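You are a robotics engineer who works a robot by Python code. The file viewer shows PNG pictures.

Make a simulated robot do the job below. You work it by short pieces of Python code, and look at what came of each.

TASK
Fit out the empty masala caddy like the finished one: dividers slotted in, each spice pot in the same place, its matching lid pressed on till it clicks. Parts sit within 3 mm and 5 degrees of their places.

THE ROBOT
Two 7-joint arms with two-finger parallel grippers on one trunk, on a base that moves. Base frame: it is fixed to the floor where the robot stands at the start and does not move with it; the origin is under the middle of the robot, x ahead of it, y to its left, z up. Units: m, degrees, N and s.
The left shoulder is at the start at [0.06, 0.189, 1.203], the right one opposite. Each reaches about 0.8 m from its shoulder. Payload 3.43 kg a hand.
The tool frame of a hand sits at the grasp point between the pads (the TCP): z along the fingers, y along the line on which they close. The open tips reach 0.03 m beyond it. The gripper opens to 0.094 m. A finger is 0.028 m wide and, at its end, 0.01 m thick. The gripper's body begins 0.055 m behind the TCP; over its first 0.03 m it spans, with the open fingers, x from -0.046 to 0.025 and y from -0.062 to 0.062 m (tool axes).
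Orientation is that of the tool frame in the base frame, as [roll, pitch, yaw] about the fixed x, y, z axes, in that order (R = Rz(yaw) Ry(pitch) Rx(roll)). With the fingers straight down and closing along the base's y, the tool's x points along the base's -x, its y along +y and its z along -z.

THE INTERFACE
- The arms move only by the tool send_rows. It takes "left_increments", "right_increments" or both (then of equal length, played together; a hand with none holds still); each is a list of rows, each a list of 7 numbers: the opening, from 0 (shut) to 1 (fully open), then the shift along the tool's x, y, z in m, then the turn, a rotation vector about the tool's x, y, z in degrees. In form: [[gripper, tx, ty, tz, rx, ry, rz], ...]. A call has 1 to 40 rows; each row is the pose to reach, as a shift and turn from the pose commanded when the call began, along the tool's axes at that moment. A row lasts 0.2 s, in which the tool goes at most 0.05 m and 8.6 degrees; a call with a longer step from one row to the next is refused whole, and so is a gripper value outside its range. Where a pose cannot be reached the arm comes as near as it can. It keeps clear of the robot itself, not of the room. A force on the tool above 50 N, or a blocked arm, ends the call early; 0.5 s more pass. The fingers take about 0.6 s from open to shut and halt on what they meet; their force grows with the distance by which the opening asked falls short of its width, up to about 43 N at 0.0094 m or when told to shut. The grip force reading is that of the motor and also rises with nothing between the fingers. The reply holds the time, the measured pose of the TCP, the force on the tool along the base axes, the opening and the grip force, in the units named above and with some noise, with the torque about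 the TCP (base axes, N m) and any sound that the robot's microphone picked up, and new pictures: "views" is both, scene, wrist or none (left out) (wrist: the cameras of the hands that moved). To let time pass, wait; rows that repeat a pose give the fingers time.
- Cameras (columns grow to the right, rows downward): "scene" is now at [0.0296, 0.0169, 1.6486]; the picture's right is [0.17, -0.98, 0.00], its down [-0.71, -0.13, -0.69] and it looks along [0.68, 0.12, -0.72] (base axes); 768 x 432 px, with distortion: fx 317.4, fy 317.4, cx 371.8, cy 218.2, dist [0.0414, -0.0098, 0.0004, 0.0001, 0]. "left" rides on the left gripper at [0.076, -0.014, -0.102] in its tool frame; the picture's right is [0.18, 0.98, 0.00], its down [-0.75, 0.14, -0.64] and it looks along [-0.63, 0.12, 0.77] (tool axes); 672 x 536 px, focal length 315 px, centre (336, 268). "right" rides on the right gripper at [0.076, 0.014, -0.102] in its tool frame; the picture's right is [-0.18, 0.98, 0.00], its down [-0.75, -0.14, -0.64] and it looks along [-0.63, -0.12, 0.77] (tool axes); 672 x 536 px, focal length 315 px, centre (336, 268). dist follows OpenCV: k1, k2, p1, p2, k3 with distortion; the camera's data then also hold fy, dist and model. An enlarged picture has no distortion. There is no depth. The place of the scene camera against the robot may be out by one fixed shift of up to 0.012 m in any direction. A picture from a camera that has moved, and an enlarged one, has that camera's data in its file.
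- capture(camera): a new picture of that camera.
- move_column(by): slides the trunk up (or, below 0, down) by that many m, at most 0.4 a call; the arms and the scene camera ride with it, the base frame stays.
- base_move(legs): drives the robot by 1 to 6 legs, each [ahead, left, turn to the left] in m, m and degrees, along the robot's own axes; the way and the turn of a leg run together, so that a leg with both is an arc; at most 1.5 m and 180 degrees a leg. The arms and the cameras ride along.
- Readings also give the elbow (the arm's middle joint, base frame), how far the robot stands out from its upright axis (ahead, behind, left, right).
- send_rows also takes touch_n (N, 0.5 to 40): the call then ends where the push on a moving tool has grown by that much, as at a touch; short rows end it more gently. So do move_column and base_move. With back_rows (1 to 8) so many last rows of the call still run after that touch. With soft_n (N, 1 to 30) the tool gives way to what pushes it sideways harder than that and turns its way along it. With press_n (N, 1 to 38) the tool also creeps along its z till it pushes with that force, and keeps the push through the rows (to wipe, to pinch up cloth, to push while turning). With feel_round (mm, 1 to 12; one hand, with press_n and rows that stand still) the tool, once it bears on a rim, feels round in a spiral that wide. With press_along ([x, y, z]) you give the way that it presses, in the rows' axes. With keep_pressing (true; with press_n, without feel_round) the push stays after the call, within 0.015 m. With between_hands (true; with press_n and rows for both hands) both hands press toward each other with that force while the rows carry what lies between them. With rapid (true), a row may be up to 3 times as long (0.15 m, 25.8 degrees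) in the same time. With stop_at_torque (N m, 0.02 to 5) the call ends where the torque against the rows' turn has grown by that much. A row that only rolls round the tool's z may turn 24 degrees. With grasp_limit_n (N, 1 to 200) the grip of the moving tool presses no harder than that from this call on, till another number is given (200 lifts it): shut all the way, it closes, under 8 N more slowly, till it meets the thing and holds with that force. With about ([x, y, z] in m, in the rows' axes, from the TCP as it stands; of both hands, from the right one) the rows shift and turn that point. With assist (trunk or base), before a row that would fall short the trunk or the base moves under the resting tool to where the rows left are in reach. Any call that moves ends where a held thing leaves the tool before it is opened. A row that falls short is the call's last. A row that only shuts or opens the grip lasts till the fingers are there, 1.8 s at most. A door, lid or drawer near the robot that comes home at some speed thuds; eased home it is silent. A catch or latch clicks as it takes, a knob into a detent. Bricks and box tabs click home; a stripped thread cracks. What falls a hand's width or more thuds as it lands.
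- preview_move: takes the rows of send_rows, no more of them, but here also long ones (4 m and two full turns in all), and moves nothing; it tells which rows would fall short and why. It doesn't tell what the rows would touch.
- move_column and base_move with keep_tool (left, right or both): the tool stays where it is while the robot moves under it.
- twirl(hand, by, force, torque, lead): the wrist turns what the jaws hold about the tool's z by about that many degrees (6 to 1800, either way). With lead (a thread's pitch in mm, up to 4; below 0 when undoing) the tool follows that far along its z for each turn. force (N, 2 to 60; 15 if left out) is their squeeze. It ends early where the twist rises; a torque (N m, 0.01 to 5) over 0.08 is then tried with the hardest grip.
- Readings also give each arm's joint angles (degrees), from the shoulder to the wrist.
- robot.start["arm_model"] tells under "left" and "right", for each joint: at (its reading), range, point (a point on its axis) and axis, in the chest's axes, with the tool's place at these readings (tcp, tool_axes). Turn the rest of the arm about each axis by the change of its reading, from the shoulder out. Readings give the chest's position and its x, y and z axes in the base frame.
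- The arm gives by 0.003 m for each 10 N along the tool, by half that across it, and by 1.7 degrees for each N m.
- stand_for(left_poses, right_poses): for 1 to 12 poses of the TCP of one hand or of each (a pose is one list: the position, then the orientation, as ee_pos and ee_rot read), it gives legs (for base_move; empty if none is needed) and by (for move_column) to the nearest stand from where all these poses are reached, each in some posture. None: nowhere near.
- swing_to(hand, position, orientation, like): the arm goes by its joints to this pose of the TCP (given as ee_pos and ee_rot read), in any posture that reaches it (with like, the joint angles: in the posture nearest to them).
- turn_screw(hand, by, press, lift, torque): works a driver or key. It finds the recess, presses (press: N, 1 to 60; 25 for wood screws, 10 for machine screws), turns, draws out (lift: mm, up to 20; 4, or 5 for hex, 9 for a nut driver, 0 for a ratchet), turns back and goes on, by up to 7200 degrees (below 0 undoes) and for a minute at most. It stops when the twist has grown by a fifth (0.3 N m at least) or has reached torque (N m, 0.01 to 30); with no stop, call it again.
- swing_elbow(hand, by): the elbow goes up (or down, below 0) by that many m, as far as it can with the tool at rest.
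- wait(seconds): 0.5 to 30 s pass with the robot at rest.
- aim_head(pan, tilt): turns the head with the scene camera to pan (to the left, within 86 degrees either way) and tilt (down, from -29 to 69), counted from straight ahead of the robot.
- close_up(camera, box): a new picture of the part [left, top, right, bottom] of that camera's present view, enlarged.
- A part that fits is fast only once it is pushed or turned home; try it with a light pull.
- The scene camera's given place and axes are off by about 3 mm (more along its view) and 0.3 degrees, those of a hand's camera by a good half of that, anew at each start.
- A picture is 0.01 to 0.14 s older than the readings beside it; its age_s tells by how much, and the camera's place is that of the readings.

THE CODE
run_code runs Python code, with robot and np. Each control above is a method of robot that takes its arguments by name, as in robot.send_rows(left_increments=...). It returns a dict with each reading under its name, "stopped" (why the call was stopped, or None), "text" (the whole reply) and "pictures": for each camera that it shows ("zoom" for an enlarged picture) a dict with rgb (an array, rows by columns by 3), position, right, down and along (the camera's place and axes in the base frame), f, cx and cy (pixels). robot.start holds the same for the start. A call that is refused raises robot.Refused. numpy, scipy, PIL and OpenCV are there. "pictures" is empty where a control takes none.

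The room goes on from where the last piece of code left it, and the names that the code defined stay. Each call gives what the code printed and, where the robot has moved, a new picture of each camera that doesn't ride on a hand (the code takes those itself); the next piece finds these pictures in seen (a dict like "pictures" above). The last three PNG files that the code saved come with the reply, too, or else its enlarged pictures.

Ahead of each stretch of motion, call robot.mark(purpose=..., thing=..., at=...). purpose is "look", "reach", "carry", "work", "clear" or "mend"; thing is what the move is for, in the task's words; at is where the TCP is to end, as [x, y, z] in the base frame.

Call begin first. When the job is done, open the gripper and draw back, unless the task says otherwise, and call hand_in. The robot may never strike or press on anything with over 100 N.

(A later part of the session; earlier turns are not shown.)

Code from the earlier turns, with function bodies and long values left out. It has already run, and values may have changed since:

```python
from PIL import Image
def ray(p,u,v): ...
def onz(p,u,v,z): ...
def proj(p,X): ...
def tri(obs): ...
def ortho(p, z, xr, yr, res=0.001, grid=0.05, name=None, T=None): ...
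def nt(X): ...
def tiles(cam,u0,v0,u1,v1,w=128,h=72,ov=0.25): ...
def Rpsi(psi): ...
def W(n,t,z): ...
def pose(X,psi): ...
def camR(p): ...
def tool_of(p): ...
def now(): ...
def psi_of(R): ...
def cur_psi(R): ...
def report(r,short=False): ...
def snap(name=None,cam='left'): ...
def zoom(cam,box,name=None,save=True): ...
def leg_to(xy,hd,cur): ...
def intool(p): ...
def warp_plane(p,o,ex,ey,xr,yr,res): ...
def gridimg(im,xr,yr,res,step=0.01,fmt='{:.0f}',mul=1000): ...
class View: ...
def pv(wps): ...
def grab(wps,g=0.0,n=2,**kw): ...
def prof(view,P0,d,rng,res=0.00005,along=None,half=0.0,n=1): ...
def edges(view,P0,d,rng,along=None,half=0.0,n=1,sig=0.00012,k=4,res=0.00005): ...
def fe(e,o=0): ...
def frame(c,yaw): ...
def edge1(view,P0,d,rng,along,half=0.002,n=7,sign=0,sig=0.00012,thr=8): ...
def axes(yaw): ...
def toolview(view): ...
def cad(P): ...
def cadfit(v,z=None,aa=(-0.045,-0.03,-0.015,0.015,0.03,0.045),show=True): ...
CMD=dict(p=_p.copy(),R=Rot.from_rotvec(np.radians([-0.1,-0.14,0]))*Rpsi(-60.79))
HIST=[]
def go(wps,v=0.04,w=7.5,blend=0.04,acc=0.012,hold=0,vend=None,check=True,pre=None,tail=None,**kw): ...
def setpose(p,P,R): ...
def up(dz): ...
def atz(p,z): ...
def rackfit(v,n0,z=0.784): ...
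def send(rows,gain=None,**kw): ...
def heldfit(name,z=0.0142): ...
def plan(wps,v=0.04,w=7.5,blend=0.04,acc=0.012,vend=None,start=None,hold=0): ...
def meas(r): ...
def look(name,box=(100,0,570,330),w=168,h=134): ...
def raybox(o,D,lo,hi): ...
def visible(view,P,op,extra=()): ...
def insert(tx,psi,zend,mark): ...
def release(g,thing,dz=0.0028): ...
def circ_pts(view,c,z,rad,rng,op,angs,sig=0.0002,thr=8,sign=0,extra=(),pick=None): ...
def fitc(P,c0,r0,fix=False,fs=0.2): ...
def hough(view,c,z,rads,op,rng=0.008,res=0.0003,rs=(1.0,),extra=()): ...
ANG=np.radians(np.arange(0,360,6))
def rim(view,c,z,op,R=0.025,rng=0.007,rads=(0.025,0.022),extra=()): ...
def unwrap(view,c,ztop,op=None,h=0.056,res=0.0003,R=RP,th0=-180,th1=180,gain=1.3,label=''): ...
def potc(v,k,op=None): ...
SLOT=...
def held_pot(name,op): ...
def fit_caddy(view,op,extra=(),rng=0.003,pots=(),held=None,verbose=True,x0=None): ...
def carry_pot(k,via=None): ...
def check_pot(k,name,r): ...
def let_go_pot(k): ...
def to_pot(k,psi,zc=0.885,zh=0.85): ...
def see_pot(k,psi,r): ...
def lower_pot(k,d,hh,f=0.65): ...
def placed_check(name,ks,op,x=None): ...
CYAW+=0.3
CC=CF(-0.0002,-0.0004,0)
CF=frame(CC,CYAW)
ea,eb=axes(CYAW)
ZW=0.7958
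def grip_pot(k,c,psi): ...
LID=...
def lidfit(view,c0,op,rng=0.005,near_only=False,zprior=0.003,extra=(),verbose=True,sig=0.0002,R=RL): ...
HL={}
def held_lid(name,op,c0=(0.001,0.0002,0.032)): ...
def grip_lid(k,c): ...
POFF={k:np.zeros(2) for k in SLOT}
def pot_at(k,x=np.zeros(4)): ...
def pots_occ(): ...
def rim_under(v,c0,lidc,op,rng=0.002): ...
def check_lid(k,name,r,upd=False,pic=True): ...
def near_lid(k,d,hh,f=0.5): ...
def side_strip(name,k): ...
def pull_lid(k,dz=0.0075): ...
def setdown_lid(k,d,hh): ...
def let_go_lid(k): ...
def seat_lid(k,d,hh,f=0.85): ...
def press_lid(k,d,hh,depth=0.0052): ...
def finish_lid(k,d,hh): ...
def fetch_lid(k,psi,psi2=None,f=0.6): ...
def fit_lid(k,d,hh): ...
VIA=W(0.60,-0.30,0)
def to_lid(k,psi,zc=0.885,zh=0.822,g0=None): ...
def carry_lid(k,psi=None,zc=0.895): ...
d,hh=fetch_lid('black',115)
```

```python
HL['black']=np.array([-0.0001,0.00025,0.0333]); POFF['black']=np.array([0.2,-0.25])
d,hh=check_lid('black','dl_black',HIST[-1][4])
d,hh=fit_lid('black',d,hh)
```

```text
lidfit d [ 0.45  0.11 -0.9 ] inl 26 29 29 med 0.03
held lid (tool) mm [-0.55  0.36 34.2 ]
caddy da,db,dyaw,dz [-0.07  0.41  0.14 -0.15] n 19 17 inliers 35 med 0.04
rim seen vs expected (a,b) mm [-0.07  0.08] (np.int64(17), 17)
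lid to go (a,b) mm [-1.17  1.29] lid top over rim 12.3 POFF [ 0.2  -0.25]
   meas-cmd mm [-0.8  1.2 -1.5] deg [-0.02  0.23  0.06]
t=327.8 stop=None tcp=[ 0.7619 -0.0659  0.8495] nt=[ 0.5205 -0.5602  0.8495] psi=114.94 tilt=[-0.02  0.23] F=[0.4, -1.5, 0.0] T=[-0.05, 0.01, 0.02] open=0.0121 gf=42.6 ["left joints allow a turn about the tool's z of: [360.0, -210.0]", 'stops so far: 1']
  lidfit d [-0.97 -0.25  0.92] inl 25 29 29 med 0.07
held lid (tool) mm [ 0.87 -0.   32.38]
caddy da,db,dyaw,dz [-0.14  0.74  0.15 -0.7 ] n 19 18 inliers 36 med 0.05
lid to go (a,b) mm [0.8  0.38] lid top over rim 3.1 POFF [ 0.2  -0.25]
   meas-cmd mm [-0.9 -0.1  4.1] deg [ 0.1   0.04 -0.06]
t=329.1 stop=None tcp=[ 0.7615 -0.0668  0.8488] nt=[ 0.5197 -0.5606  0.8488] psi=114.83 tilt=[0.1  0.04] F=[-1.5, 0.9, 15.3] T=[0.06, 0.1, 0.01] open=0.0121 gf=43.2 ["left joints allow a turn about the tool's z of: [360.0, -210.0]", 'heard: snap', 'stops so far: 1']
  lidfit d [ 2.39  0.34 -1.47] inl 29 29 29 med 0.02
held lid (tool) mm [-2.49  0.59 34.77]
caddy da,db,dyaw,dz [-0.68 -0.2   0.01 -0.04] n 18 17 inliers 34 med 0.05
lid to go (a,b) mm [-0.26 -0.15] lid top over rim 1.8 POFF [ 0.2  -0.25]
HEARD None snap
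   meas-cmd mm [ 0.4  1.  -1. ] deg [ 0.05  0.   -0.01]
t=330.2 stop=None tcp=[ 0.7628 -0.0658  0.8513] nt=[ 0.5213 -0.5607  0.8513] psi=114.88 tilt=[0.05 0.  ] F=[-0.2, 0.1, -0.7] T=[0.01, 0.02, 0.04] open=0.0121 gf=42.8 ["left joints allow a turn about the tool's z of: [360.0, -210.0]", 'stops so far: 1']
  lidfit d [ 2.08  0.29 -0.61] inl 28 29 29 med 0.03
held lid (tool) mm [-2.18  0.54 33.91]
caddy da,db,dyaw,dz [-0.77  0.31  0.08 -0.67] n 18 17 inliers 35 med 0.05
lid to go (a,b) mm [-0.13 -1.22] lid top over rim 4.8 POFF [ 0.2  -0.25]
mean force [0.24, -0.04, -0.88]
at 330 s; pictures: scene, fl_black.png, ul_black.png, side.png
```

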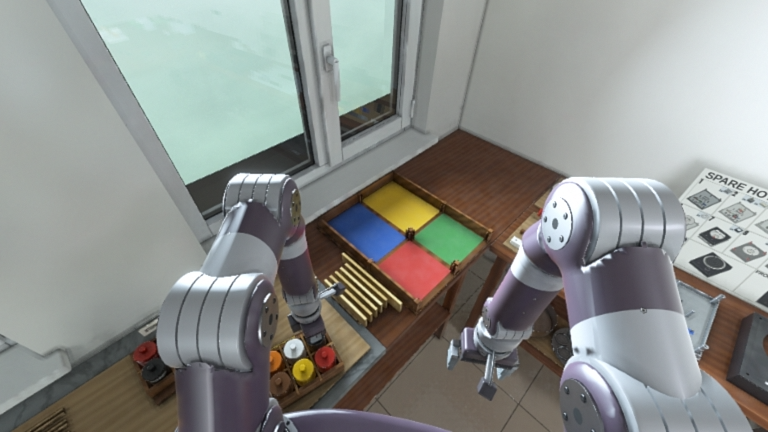

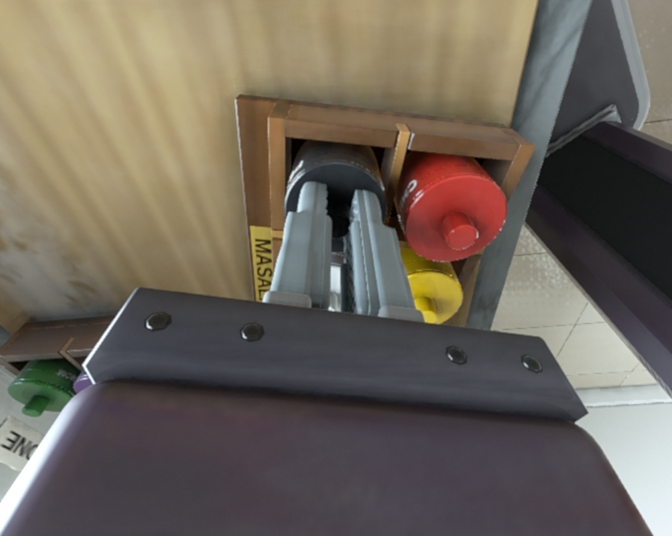

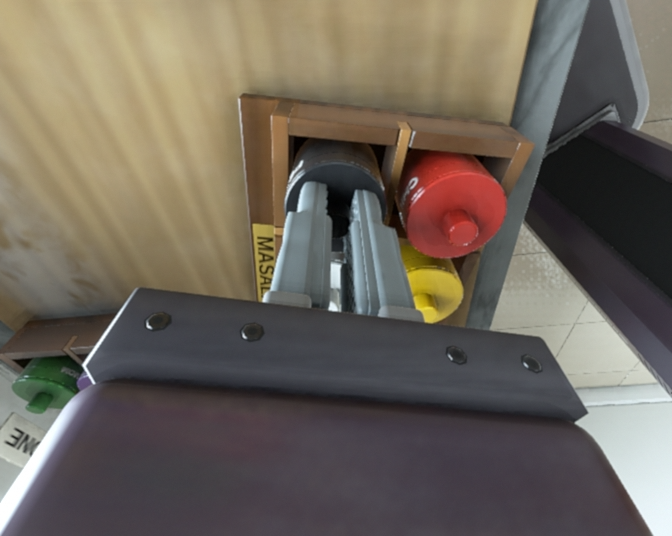

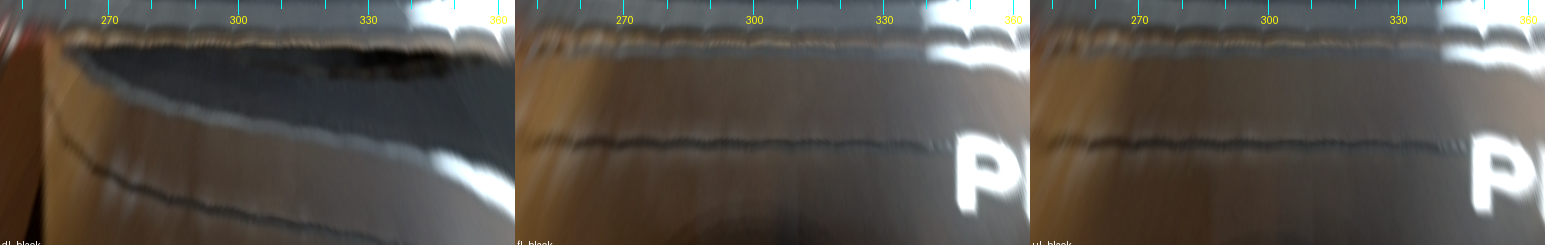

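```python
finish_lid('black',d,hh)
d,hh=fetch_lid('purple',115)
```

```text
pot offset now mm [0.33 0.97]
   meas-cmd mm [0.8 1.8 0.3] deg [ 0.16 -0.17 -0.04]
t=331.1 stop=None tcp=[ 0.7627 -0.0648  0.8489] nt=[ 0.5218 -0.5599  0.8489] psi=114.85 tilt=[ 0.16 -0.17] F=[0.6, -0.1, 0.9] T=[-0.02, 0.02, 0.03] open=0.0121 gf=43.1 ["left joints allow a turn about the tool's z of: [360.0, -210.0]", 'stops so far: 1']
  lidfit d [ 2.11  0.29 -0.69] inl 28 29 29 med 0.03
held lid (tool) mm [-2.21  0.54 33.99]
caddy da,db,dyaw,dz [-1.18  1.18  0.1  -0.37] n 18 14 inliers 32 med 0.04
lid to go (a,b) mm [ 0.34 -0.75] lid top over rim 2.1 POFF [ 0.2  -0.25]
pot offset mm [-0.14  0.5 ]
   meas-cmd mm [ 0.6  1.4 -0. ] deg [ 0.16 -0.09 -0.03]
t=331.8 stop=None tcp=[ 0.7626 -0.0647  0.8491] nt=[ 0.5219 -0.5598  0.8491] psi=114.86 tilt=[ 0.16 -0.09] F=[-0.4, 0.0, 0.2] T=[0.04, 0.0, -0.01] open=0.022 gf=0.1 ["left joints allow a turn about the tool's z of: [360.0, -210.0]", 'stops so far: 1']
   meas-cmd mm [ 1.6 -1.7 -0.5] deg [-0.11  0.05  0.04]
t=337.8 stop=None tcp=[0.2867 0.3845 0.8245] nt=[0.4706 0.0927 0.8245] psi=115.04 tilt=[-0.11  0.05] F=[-0.5, 0.2, -0.7] T=[-0.03, 0.01, -0.01] open=0.0312 gf=0.2 ["left joints allow a turn about the tool's z of: [170.0, -170.0]", 'stops so far: 1']
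  lidfit d [ 0.4   1.25 -1.01] inl 44 56 56 med 0.1
lid at [0.4716 0.0957 0.763 ]
   meas-cmd mm [-3.3 -0.7  3.2] deg [ 0.13 -0.04  0.07]
t=339.7 stop=None tcp=[0.2825 0.3862 0.7982] nt=[0.4686 0.0967 0.7982] psi=115.10 tilt=[ 0.13 -0.04] F=[-0.5, 0.0, 2.5] T=[0.05, 0.0, -0.03] open=0.0117 gf=43.0 ["left joints allow a turn about the tool's z of: [170.0, -170.0]", 'stops so far: 1']
  lidfit d [ 1.35  0.78 -2.62] inl 23 31 31 med 0.16
held lid (tool) mm [-0.35  0.98 34.62]
   meas-cmd mm [-0.3 -0.4  0.9] deg [0.16 0.08 0.01]
t=344.9 stop=None tcp=[0.6748 0.0857 0.8753] nt=[ 0.5577 -0.3894  0.8753] psi=115.07 tilt=[0.16 0.08] F=[-0.7, 0.6, -1.0] T=[0.01, 0.0, 0.0] open=0.0117 gf=42.9 ["left joints allow a turn about the tool's z of: [360.0, -250.0]", 'stops so far: 1']
  lidfit d [-0.14 -0.77  0.06] inl 22 29 29 med 0.06
held lid (tool) mm [-0.21  0.21 34.56]
caddy da,db,dyaw,dz [-0.73  0.71  0.04  1.34] n 11 28 inliers 36 med 0.05
rim seen vs expected (a,b) mm [ 0.01 -0.02] (np.int64(33), 35)
lid to go (a,b) mm [-0.83  1.05] lid top over rim 25.6 POFF [ 0.91 -0.62]
   meas-cmd mm [-0.4  1.2 -1.5] deg [0.05 0.02 0.07]
t=346.2 stop=None tcp=[0.6747 0.0876 0.8593] nt=[ 0.559  -0.3879  0.8593] psi=115.13 tilt=[0.05 0.02] F=[-0.1, -0.1, 0.0] T=[-0.01, -0.01, -0.03] open=0.0117 gf=43.0 ["left joints allow a turn about the tool's z of: [360.0, -250.0]", 'stops so far: 1']
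  lidfit d [-0.17 -0.6   0.01] inl 23 29 29 med 0.05
held lid (tool) mm [-0.18  0.37 34.61]
caddy da,db,dyaw,dz [-0.28  0.56  0.02  0.15] n 8 25 inliers 31 med 0.07
rim seen vs expected (a,b) mm [-0.09 -0.04] (np.int64(28), 28)
lid to go (a,b) mm [1.29 0.03] lid top over rim 10.7 POFF [ 0.91 -0.62]
at 346 s; pictures: scene, cl_purple.png, dl_purple.png, under.png
```

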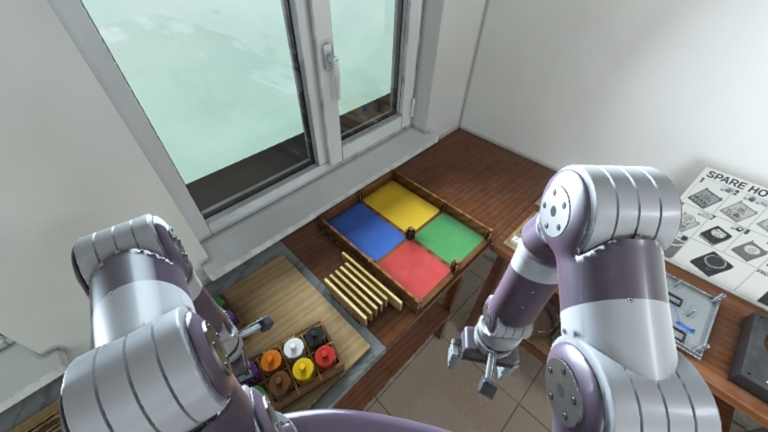

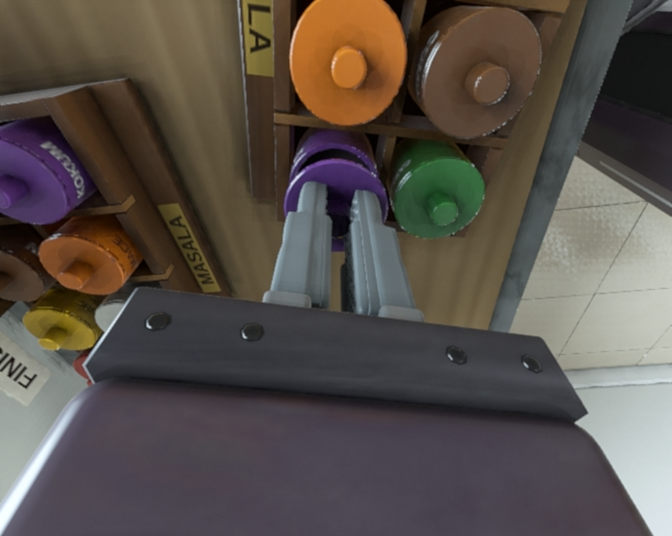

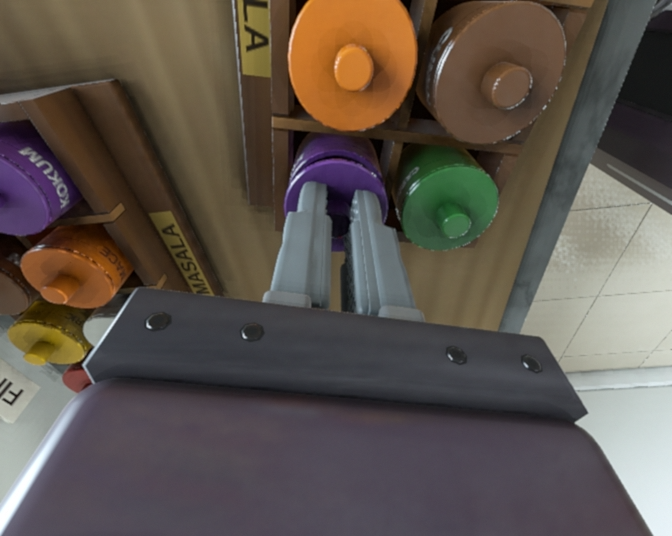

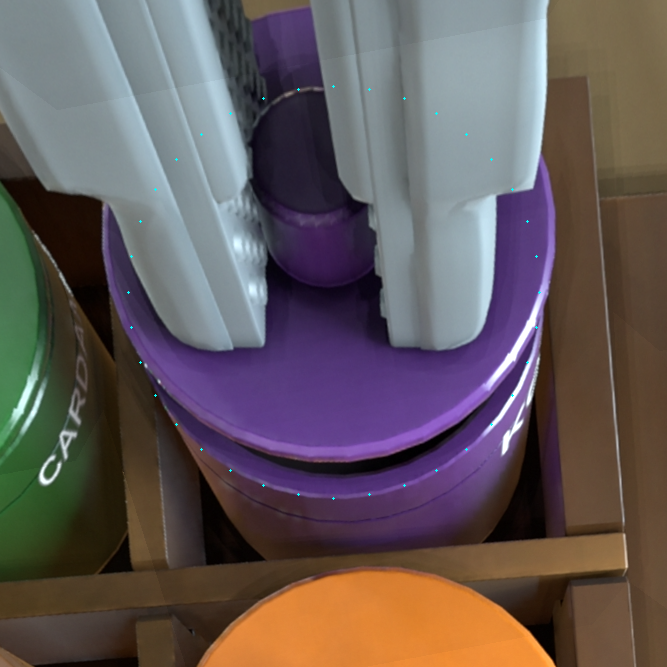

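```python
HL['purple']=np.array([0.0002,0.0002,0.0338])
d,hh=check_lid('purple','dl_purple',HIST[-1][4])
d,hh=fit_lid('purple',d,hh)
```

```text
lidfit d [ 0.11  0.12 -0.04] inl 26 31 31 med 0.05
held lid (tool) mm [ 0.09  0.32 33.84]
caddy da,db,dyaw,dz [-0.28  0.56  0.02  0.15] n 8 25 inliers 31 med 0.07
rim seen vs expected (a,b) mm [-0.09 -0.08] (np.int64(26), 26)
lid to go (a,b) mm [ 0.68 -0.7 ] lid top over rim 11.5 POFF [ 0.91 -0.62]
   meas-cmd mm [-1.   1.4 -1.2] deg [ 0.09  0.04 -0.06]
t=347.6 stop=None tcp=[0.6737 0.0874 0.851 ] nt=[ 0.5581 -0.3874  0.851 ] psi=115.03 tilt=[0.09 0.04] F=[0.5, -0.8, -0.2] T=[-0.02, 0.02, 0.0] open=0.0117 gf=43.1 ["left joints allow a turn about the tool's z of: [360.0, -250.0]", 'stops so far: 1']
  lidfit d [ 0.27  0.02 -0.2 ] inl 19 31 31 med 0.09
held lid (tool) mm [-0.07  0.22 34.  ]
caddy da,db,dyaw,dz [-0.86 -0.01 -0.12 -1.11] n 8 25 inliers 32 med 0.08
lid to go (a,b) mm [ 0.48 -0.05] lid top over rim 4.5 POFF [ 0.91 -0.62]
   meas-cmd mm [-0.2 -0.4  3.4] deg [ 0.05  0.03 -0.03]
t=348.9 stop=None tcp=[0.6742 0.086  0.8481] nt=[ 0.5575 -0.3887  0.8481] psi=115.04 tilt=[0.05 0.03] F=[-0.5, -2.9, 15.0] T=[-0.15, 0.01, -0.01] open=0.0117 gf=43.3 ["left joints allow a turn about the tool's z of: [360.0, -250.0]", 'heard: snap', 'stops so far: 1']
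  lidfit d [0.64 0.24 0.21] inl 25 30 31 med 0.05
held lid (tool) mm [-0.44  0.44 33.59]
caddy da,db,dyaw,dz [ 0.23  0.1  -0.17 -0.72] n 6 23 inliers 29 med 0.08
lid to go (a,b) mm [0.13 0.37] lid top over rim 1.2 POFF [ 0.91 -0.62]
HEARD None snap
   meas-cmd mm [-0.1  2.8  0.3] deg [ 0.05  0.09 -0.  ]
t=350.0 stop=None tcp=[0.6744 0.0892 0.8525] nt=[ 0.5598 -0.3865  0.8525] psi=115.07 tilt=[0.05 0.09] F=[0.6, -0.6, -1.0] T=[0.02, 0.03, 0.01] open=0.0117 gf=43.2 ["left joints allow a turn about the tool's z of: [360.0, -250.0]", 'stops so far: 1']
  lidfit d [0.69 0.26 0.1 ] inl 24 30 31 med 0.04
held lid (tool) mm [-0.49  0.46 33.7 ]
caddy da,db,dyaw,dz [-1.12  0.44 -0.13  0.34] n 10 21 inliers 30 med 0.09
rim seen vs expected (a,b) mm [0.84 1.07] (np.int64(22), 22)
lid to go (a,b) mm [ 1.47 -1.  ] lid top over rim 4.6 POFF [ 0.91 -0.62]
mean force [-0.07, 0.17, -0.84]
at 350 s; pictures: scene, fl_purple.png, ul_purple.png, side.png
```

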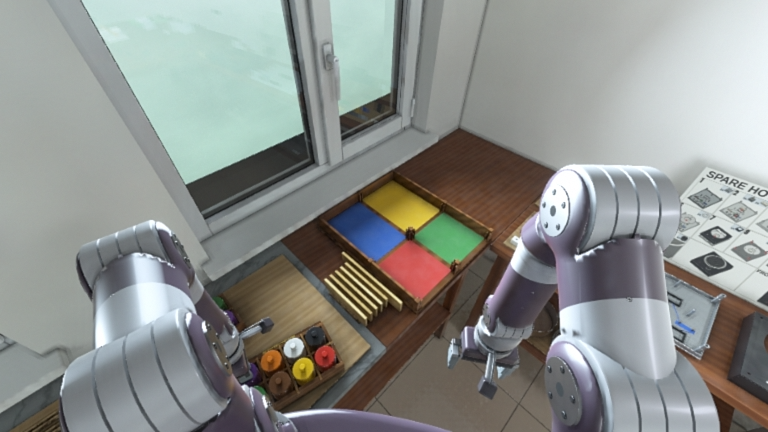

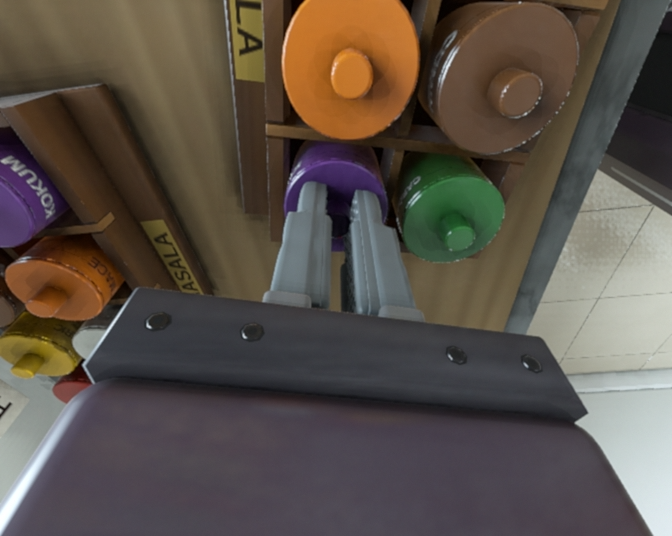

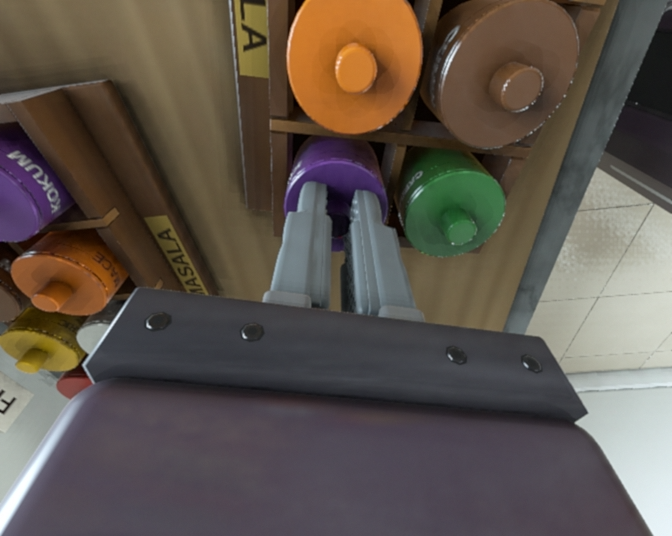

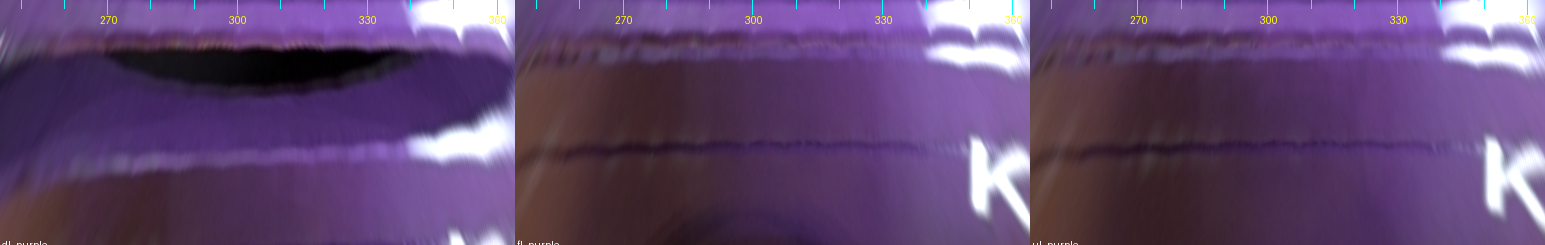

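```python
finish_lid('purple',d,hh)
t=CF(0.075,0.012,1.0)
robot.mark(purpose='clear',thing='masala caddy',at=t.tolist())
r=go([(atz(CMD['p'],0.90),None,0.3,0.025),(t,None,1.0)],blend=[(0.025,0.08)],hold=1)
v=look('final',(130,0,560,330),w=134,h=107)
x=fit_caddy(v,0.094,pots=[(CF(*SLOT[k],0),0.831) for k in SLOT])
Fr=frame(CF(x[0]/1000,x[1]/1000,0),CYAW+x[2])
for k in SLOT:
    g=Fr(*SLOT[k],ZW+x[3]/1000+0.020)
    c1,sc=hough(v,g,g[2],(0.0248,),0.094,rng=0.003,res=0.0002); P=circ_pts(v,c1,g[2],0.0248,0.001,0.094,ANG); xx,ni,n=fitc(P,c1,0.0248); e=np.r_[xx[:2],0]-atz(g,0)
    print(k,'off (a,b) mm',(np.array([e@ea,e@eb])*1000).round(2),'R',round(xx[2]*1000,2),ni,n)
Image.fromarray(v.top(ZW+0.02,CC,CYAW+180,(-0.16,0.15),(-0.11,0.09),0.0003,gain=1.15,grid=False)).save('final_top.png')
zoom('scene',[200,290,370,425],'final_scene');
```

```text
pot offset now mm [-0.57  0.38]
   meas-cmd mm [ 0.6 -0.1  0.5] deg [ 0.22 -0.    0.03]
t=350.7 stop=None tcp=[0.675  0.0871 0.8496] nt=[ 0.5588 -0.3885  0.8496] psi=115.10 tilt=[ 0.22 -0.  ] F=[-0.3, 0.7, 0.1] T=[0.03, -0.04, 0.0] open=0.0117 gf=43.0 ["left joints allow a turn about the tool's z of: [360.0, -250.0]", 'stops so far: 1']
  lidfit d [0.66 0.23 0.18] inl 25 30 31 med 0.05
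held lid (tool) mm [-0.46  0.43 33.62]
caddy da,db,dyaw,dz [ 0.17  0.56 -0.02  0.69] n 7 24 inliers 28 med 0.08
lid to go (a,b) mm [ 0.6  -0.64] lid top over rim 1.4 POFF [ 0.91 -0.62]
pot offset mm [0.3  0.02]
   meas-cmd mm [ 0.   0.3 -1.1] deg [-0.27  0.32 -0.06]
t=351.4 stop=None tcp=[0.6746 0.0875 0.8487] nt=[ 0.5588 -0.3879  0.8487] psi=115.02 tilt=[-0.27  0.32] F=[0.3, 0.3, -0.1] T=[-0.04, 0.01, -0.02] open=0.0221 gf=0.0 ["left joints allow a turn about the tool's z of: [250.0, -250.0]", 'stops so far: 1']
   meas-cmd mm [ 1.4  0.5 -1.6] deg [ 0.16 -0.02  0.14]
t=353.9 stop=None tcp=[ 0.7411 -0.0632  0.9984] nt=[ 0.507  -0.5443  0.9984] psi=115.20 tilt=[ 0.16 -0.02] F=[-0.2, 0.1, -0.2] T=[-0.03, 0.0, 0.02] open=0.0917 gf=0.2 ["left joints allow a turn about the tool's z of: [290.0, -50.0]", 'stops so far: 1']
caddy da,db,dyaw,dz [ 0.52  0.66  0.08 -0.21] n 22 76 inliers 87 med 0.09
black off (a,b) mm [-0.37  0.66] R 24.82 46 60
white off (a,b) mm [0.59 0.62] R 24.76 48 59
orange off (a,b) mm [0.61 0.26] R 24.81 46 60
purple off (a,b) mm [1.59 1.04] R 24.9 27 43
red off (a,b) mm [ 0.74 -0.21] R 24.92 48 60
yellow off (a,b) mm [1.4  0.07] R 24.9 51 60
brown off (a,b) mm [1.48 1.02] R 24.89 29 47
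green off (a,b) mm [1.52 0.98] R 25.04 20 36
at 354 s; pictures: scene, final.png, final_top.png, final_scene.png
```

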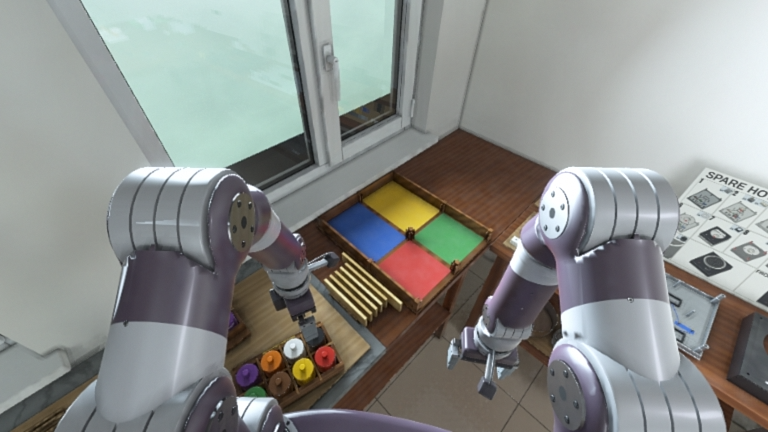

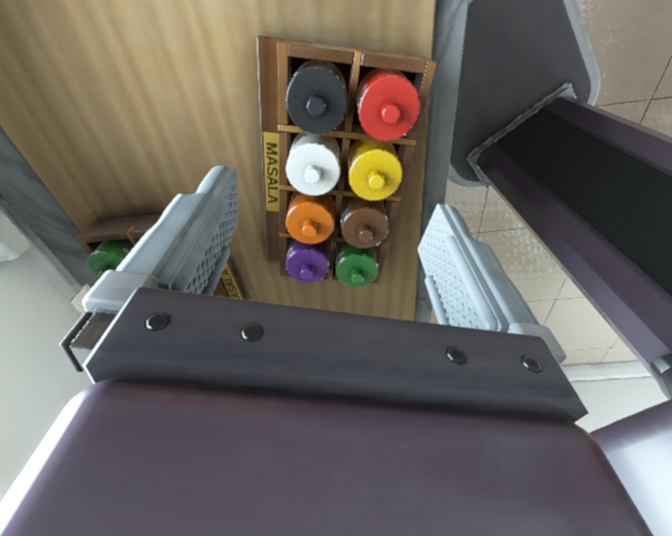

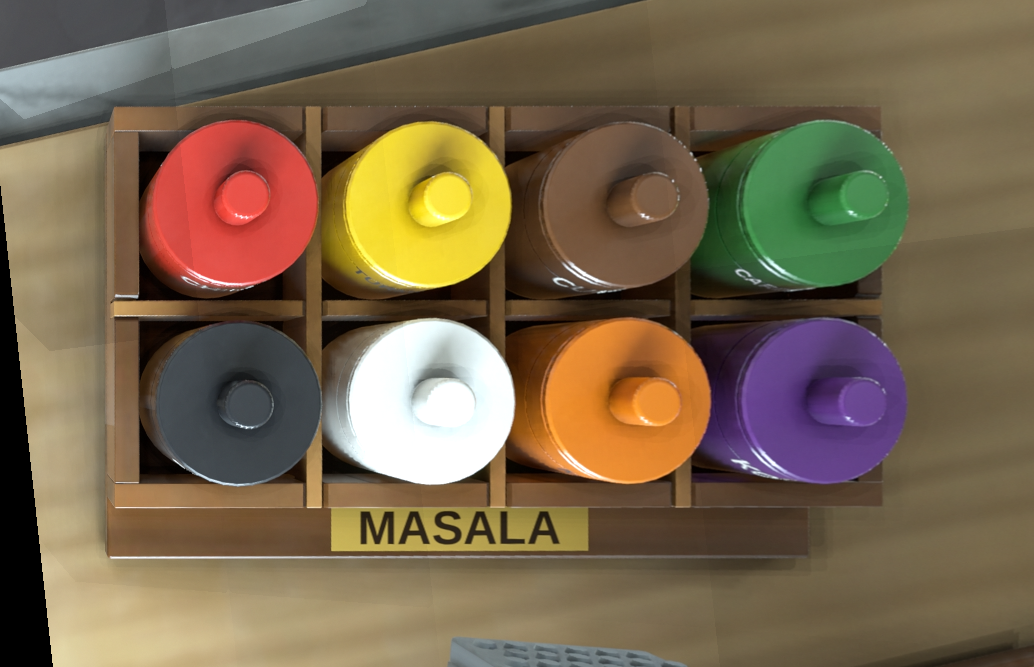

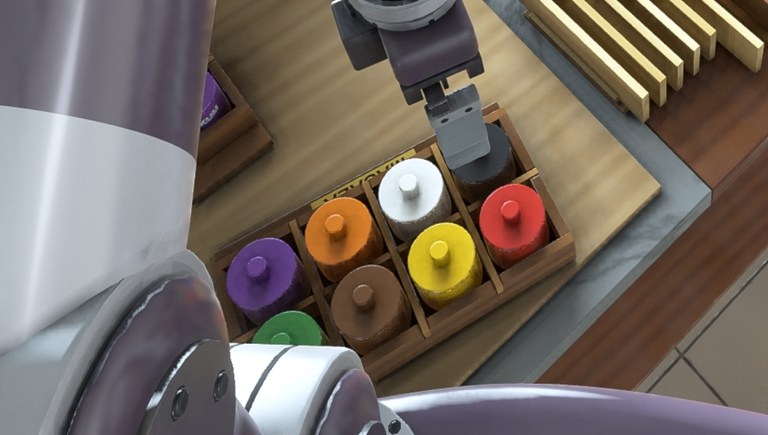

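Request:
hand_in()

```text
Handed in.
```

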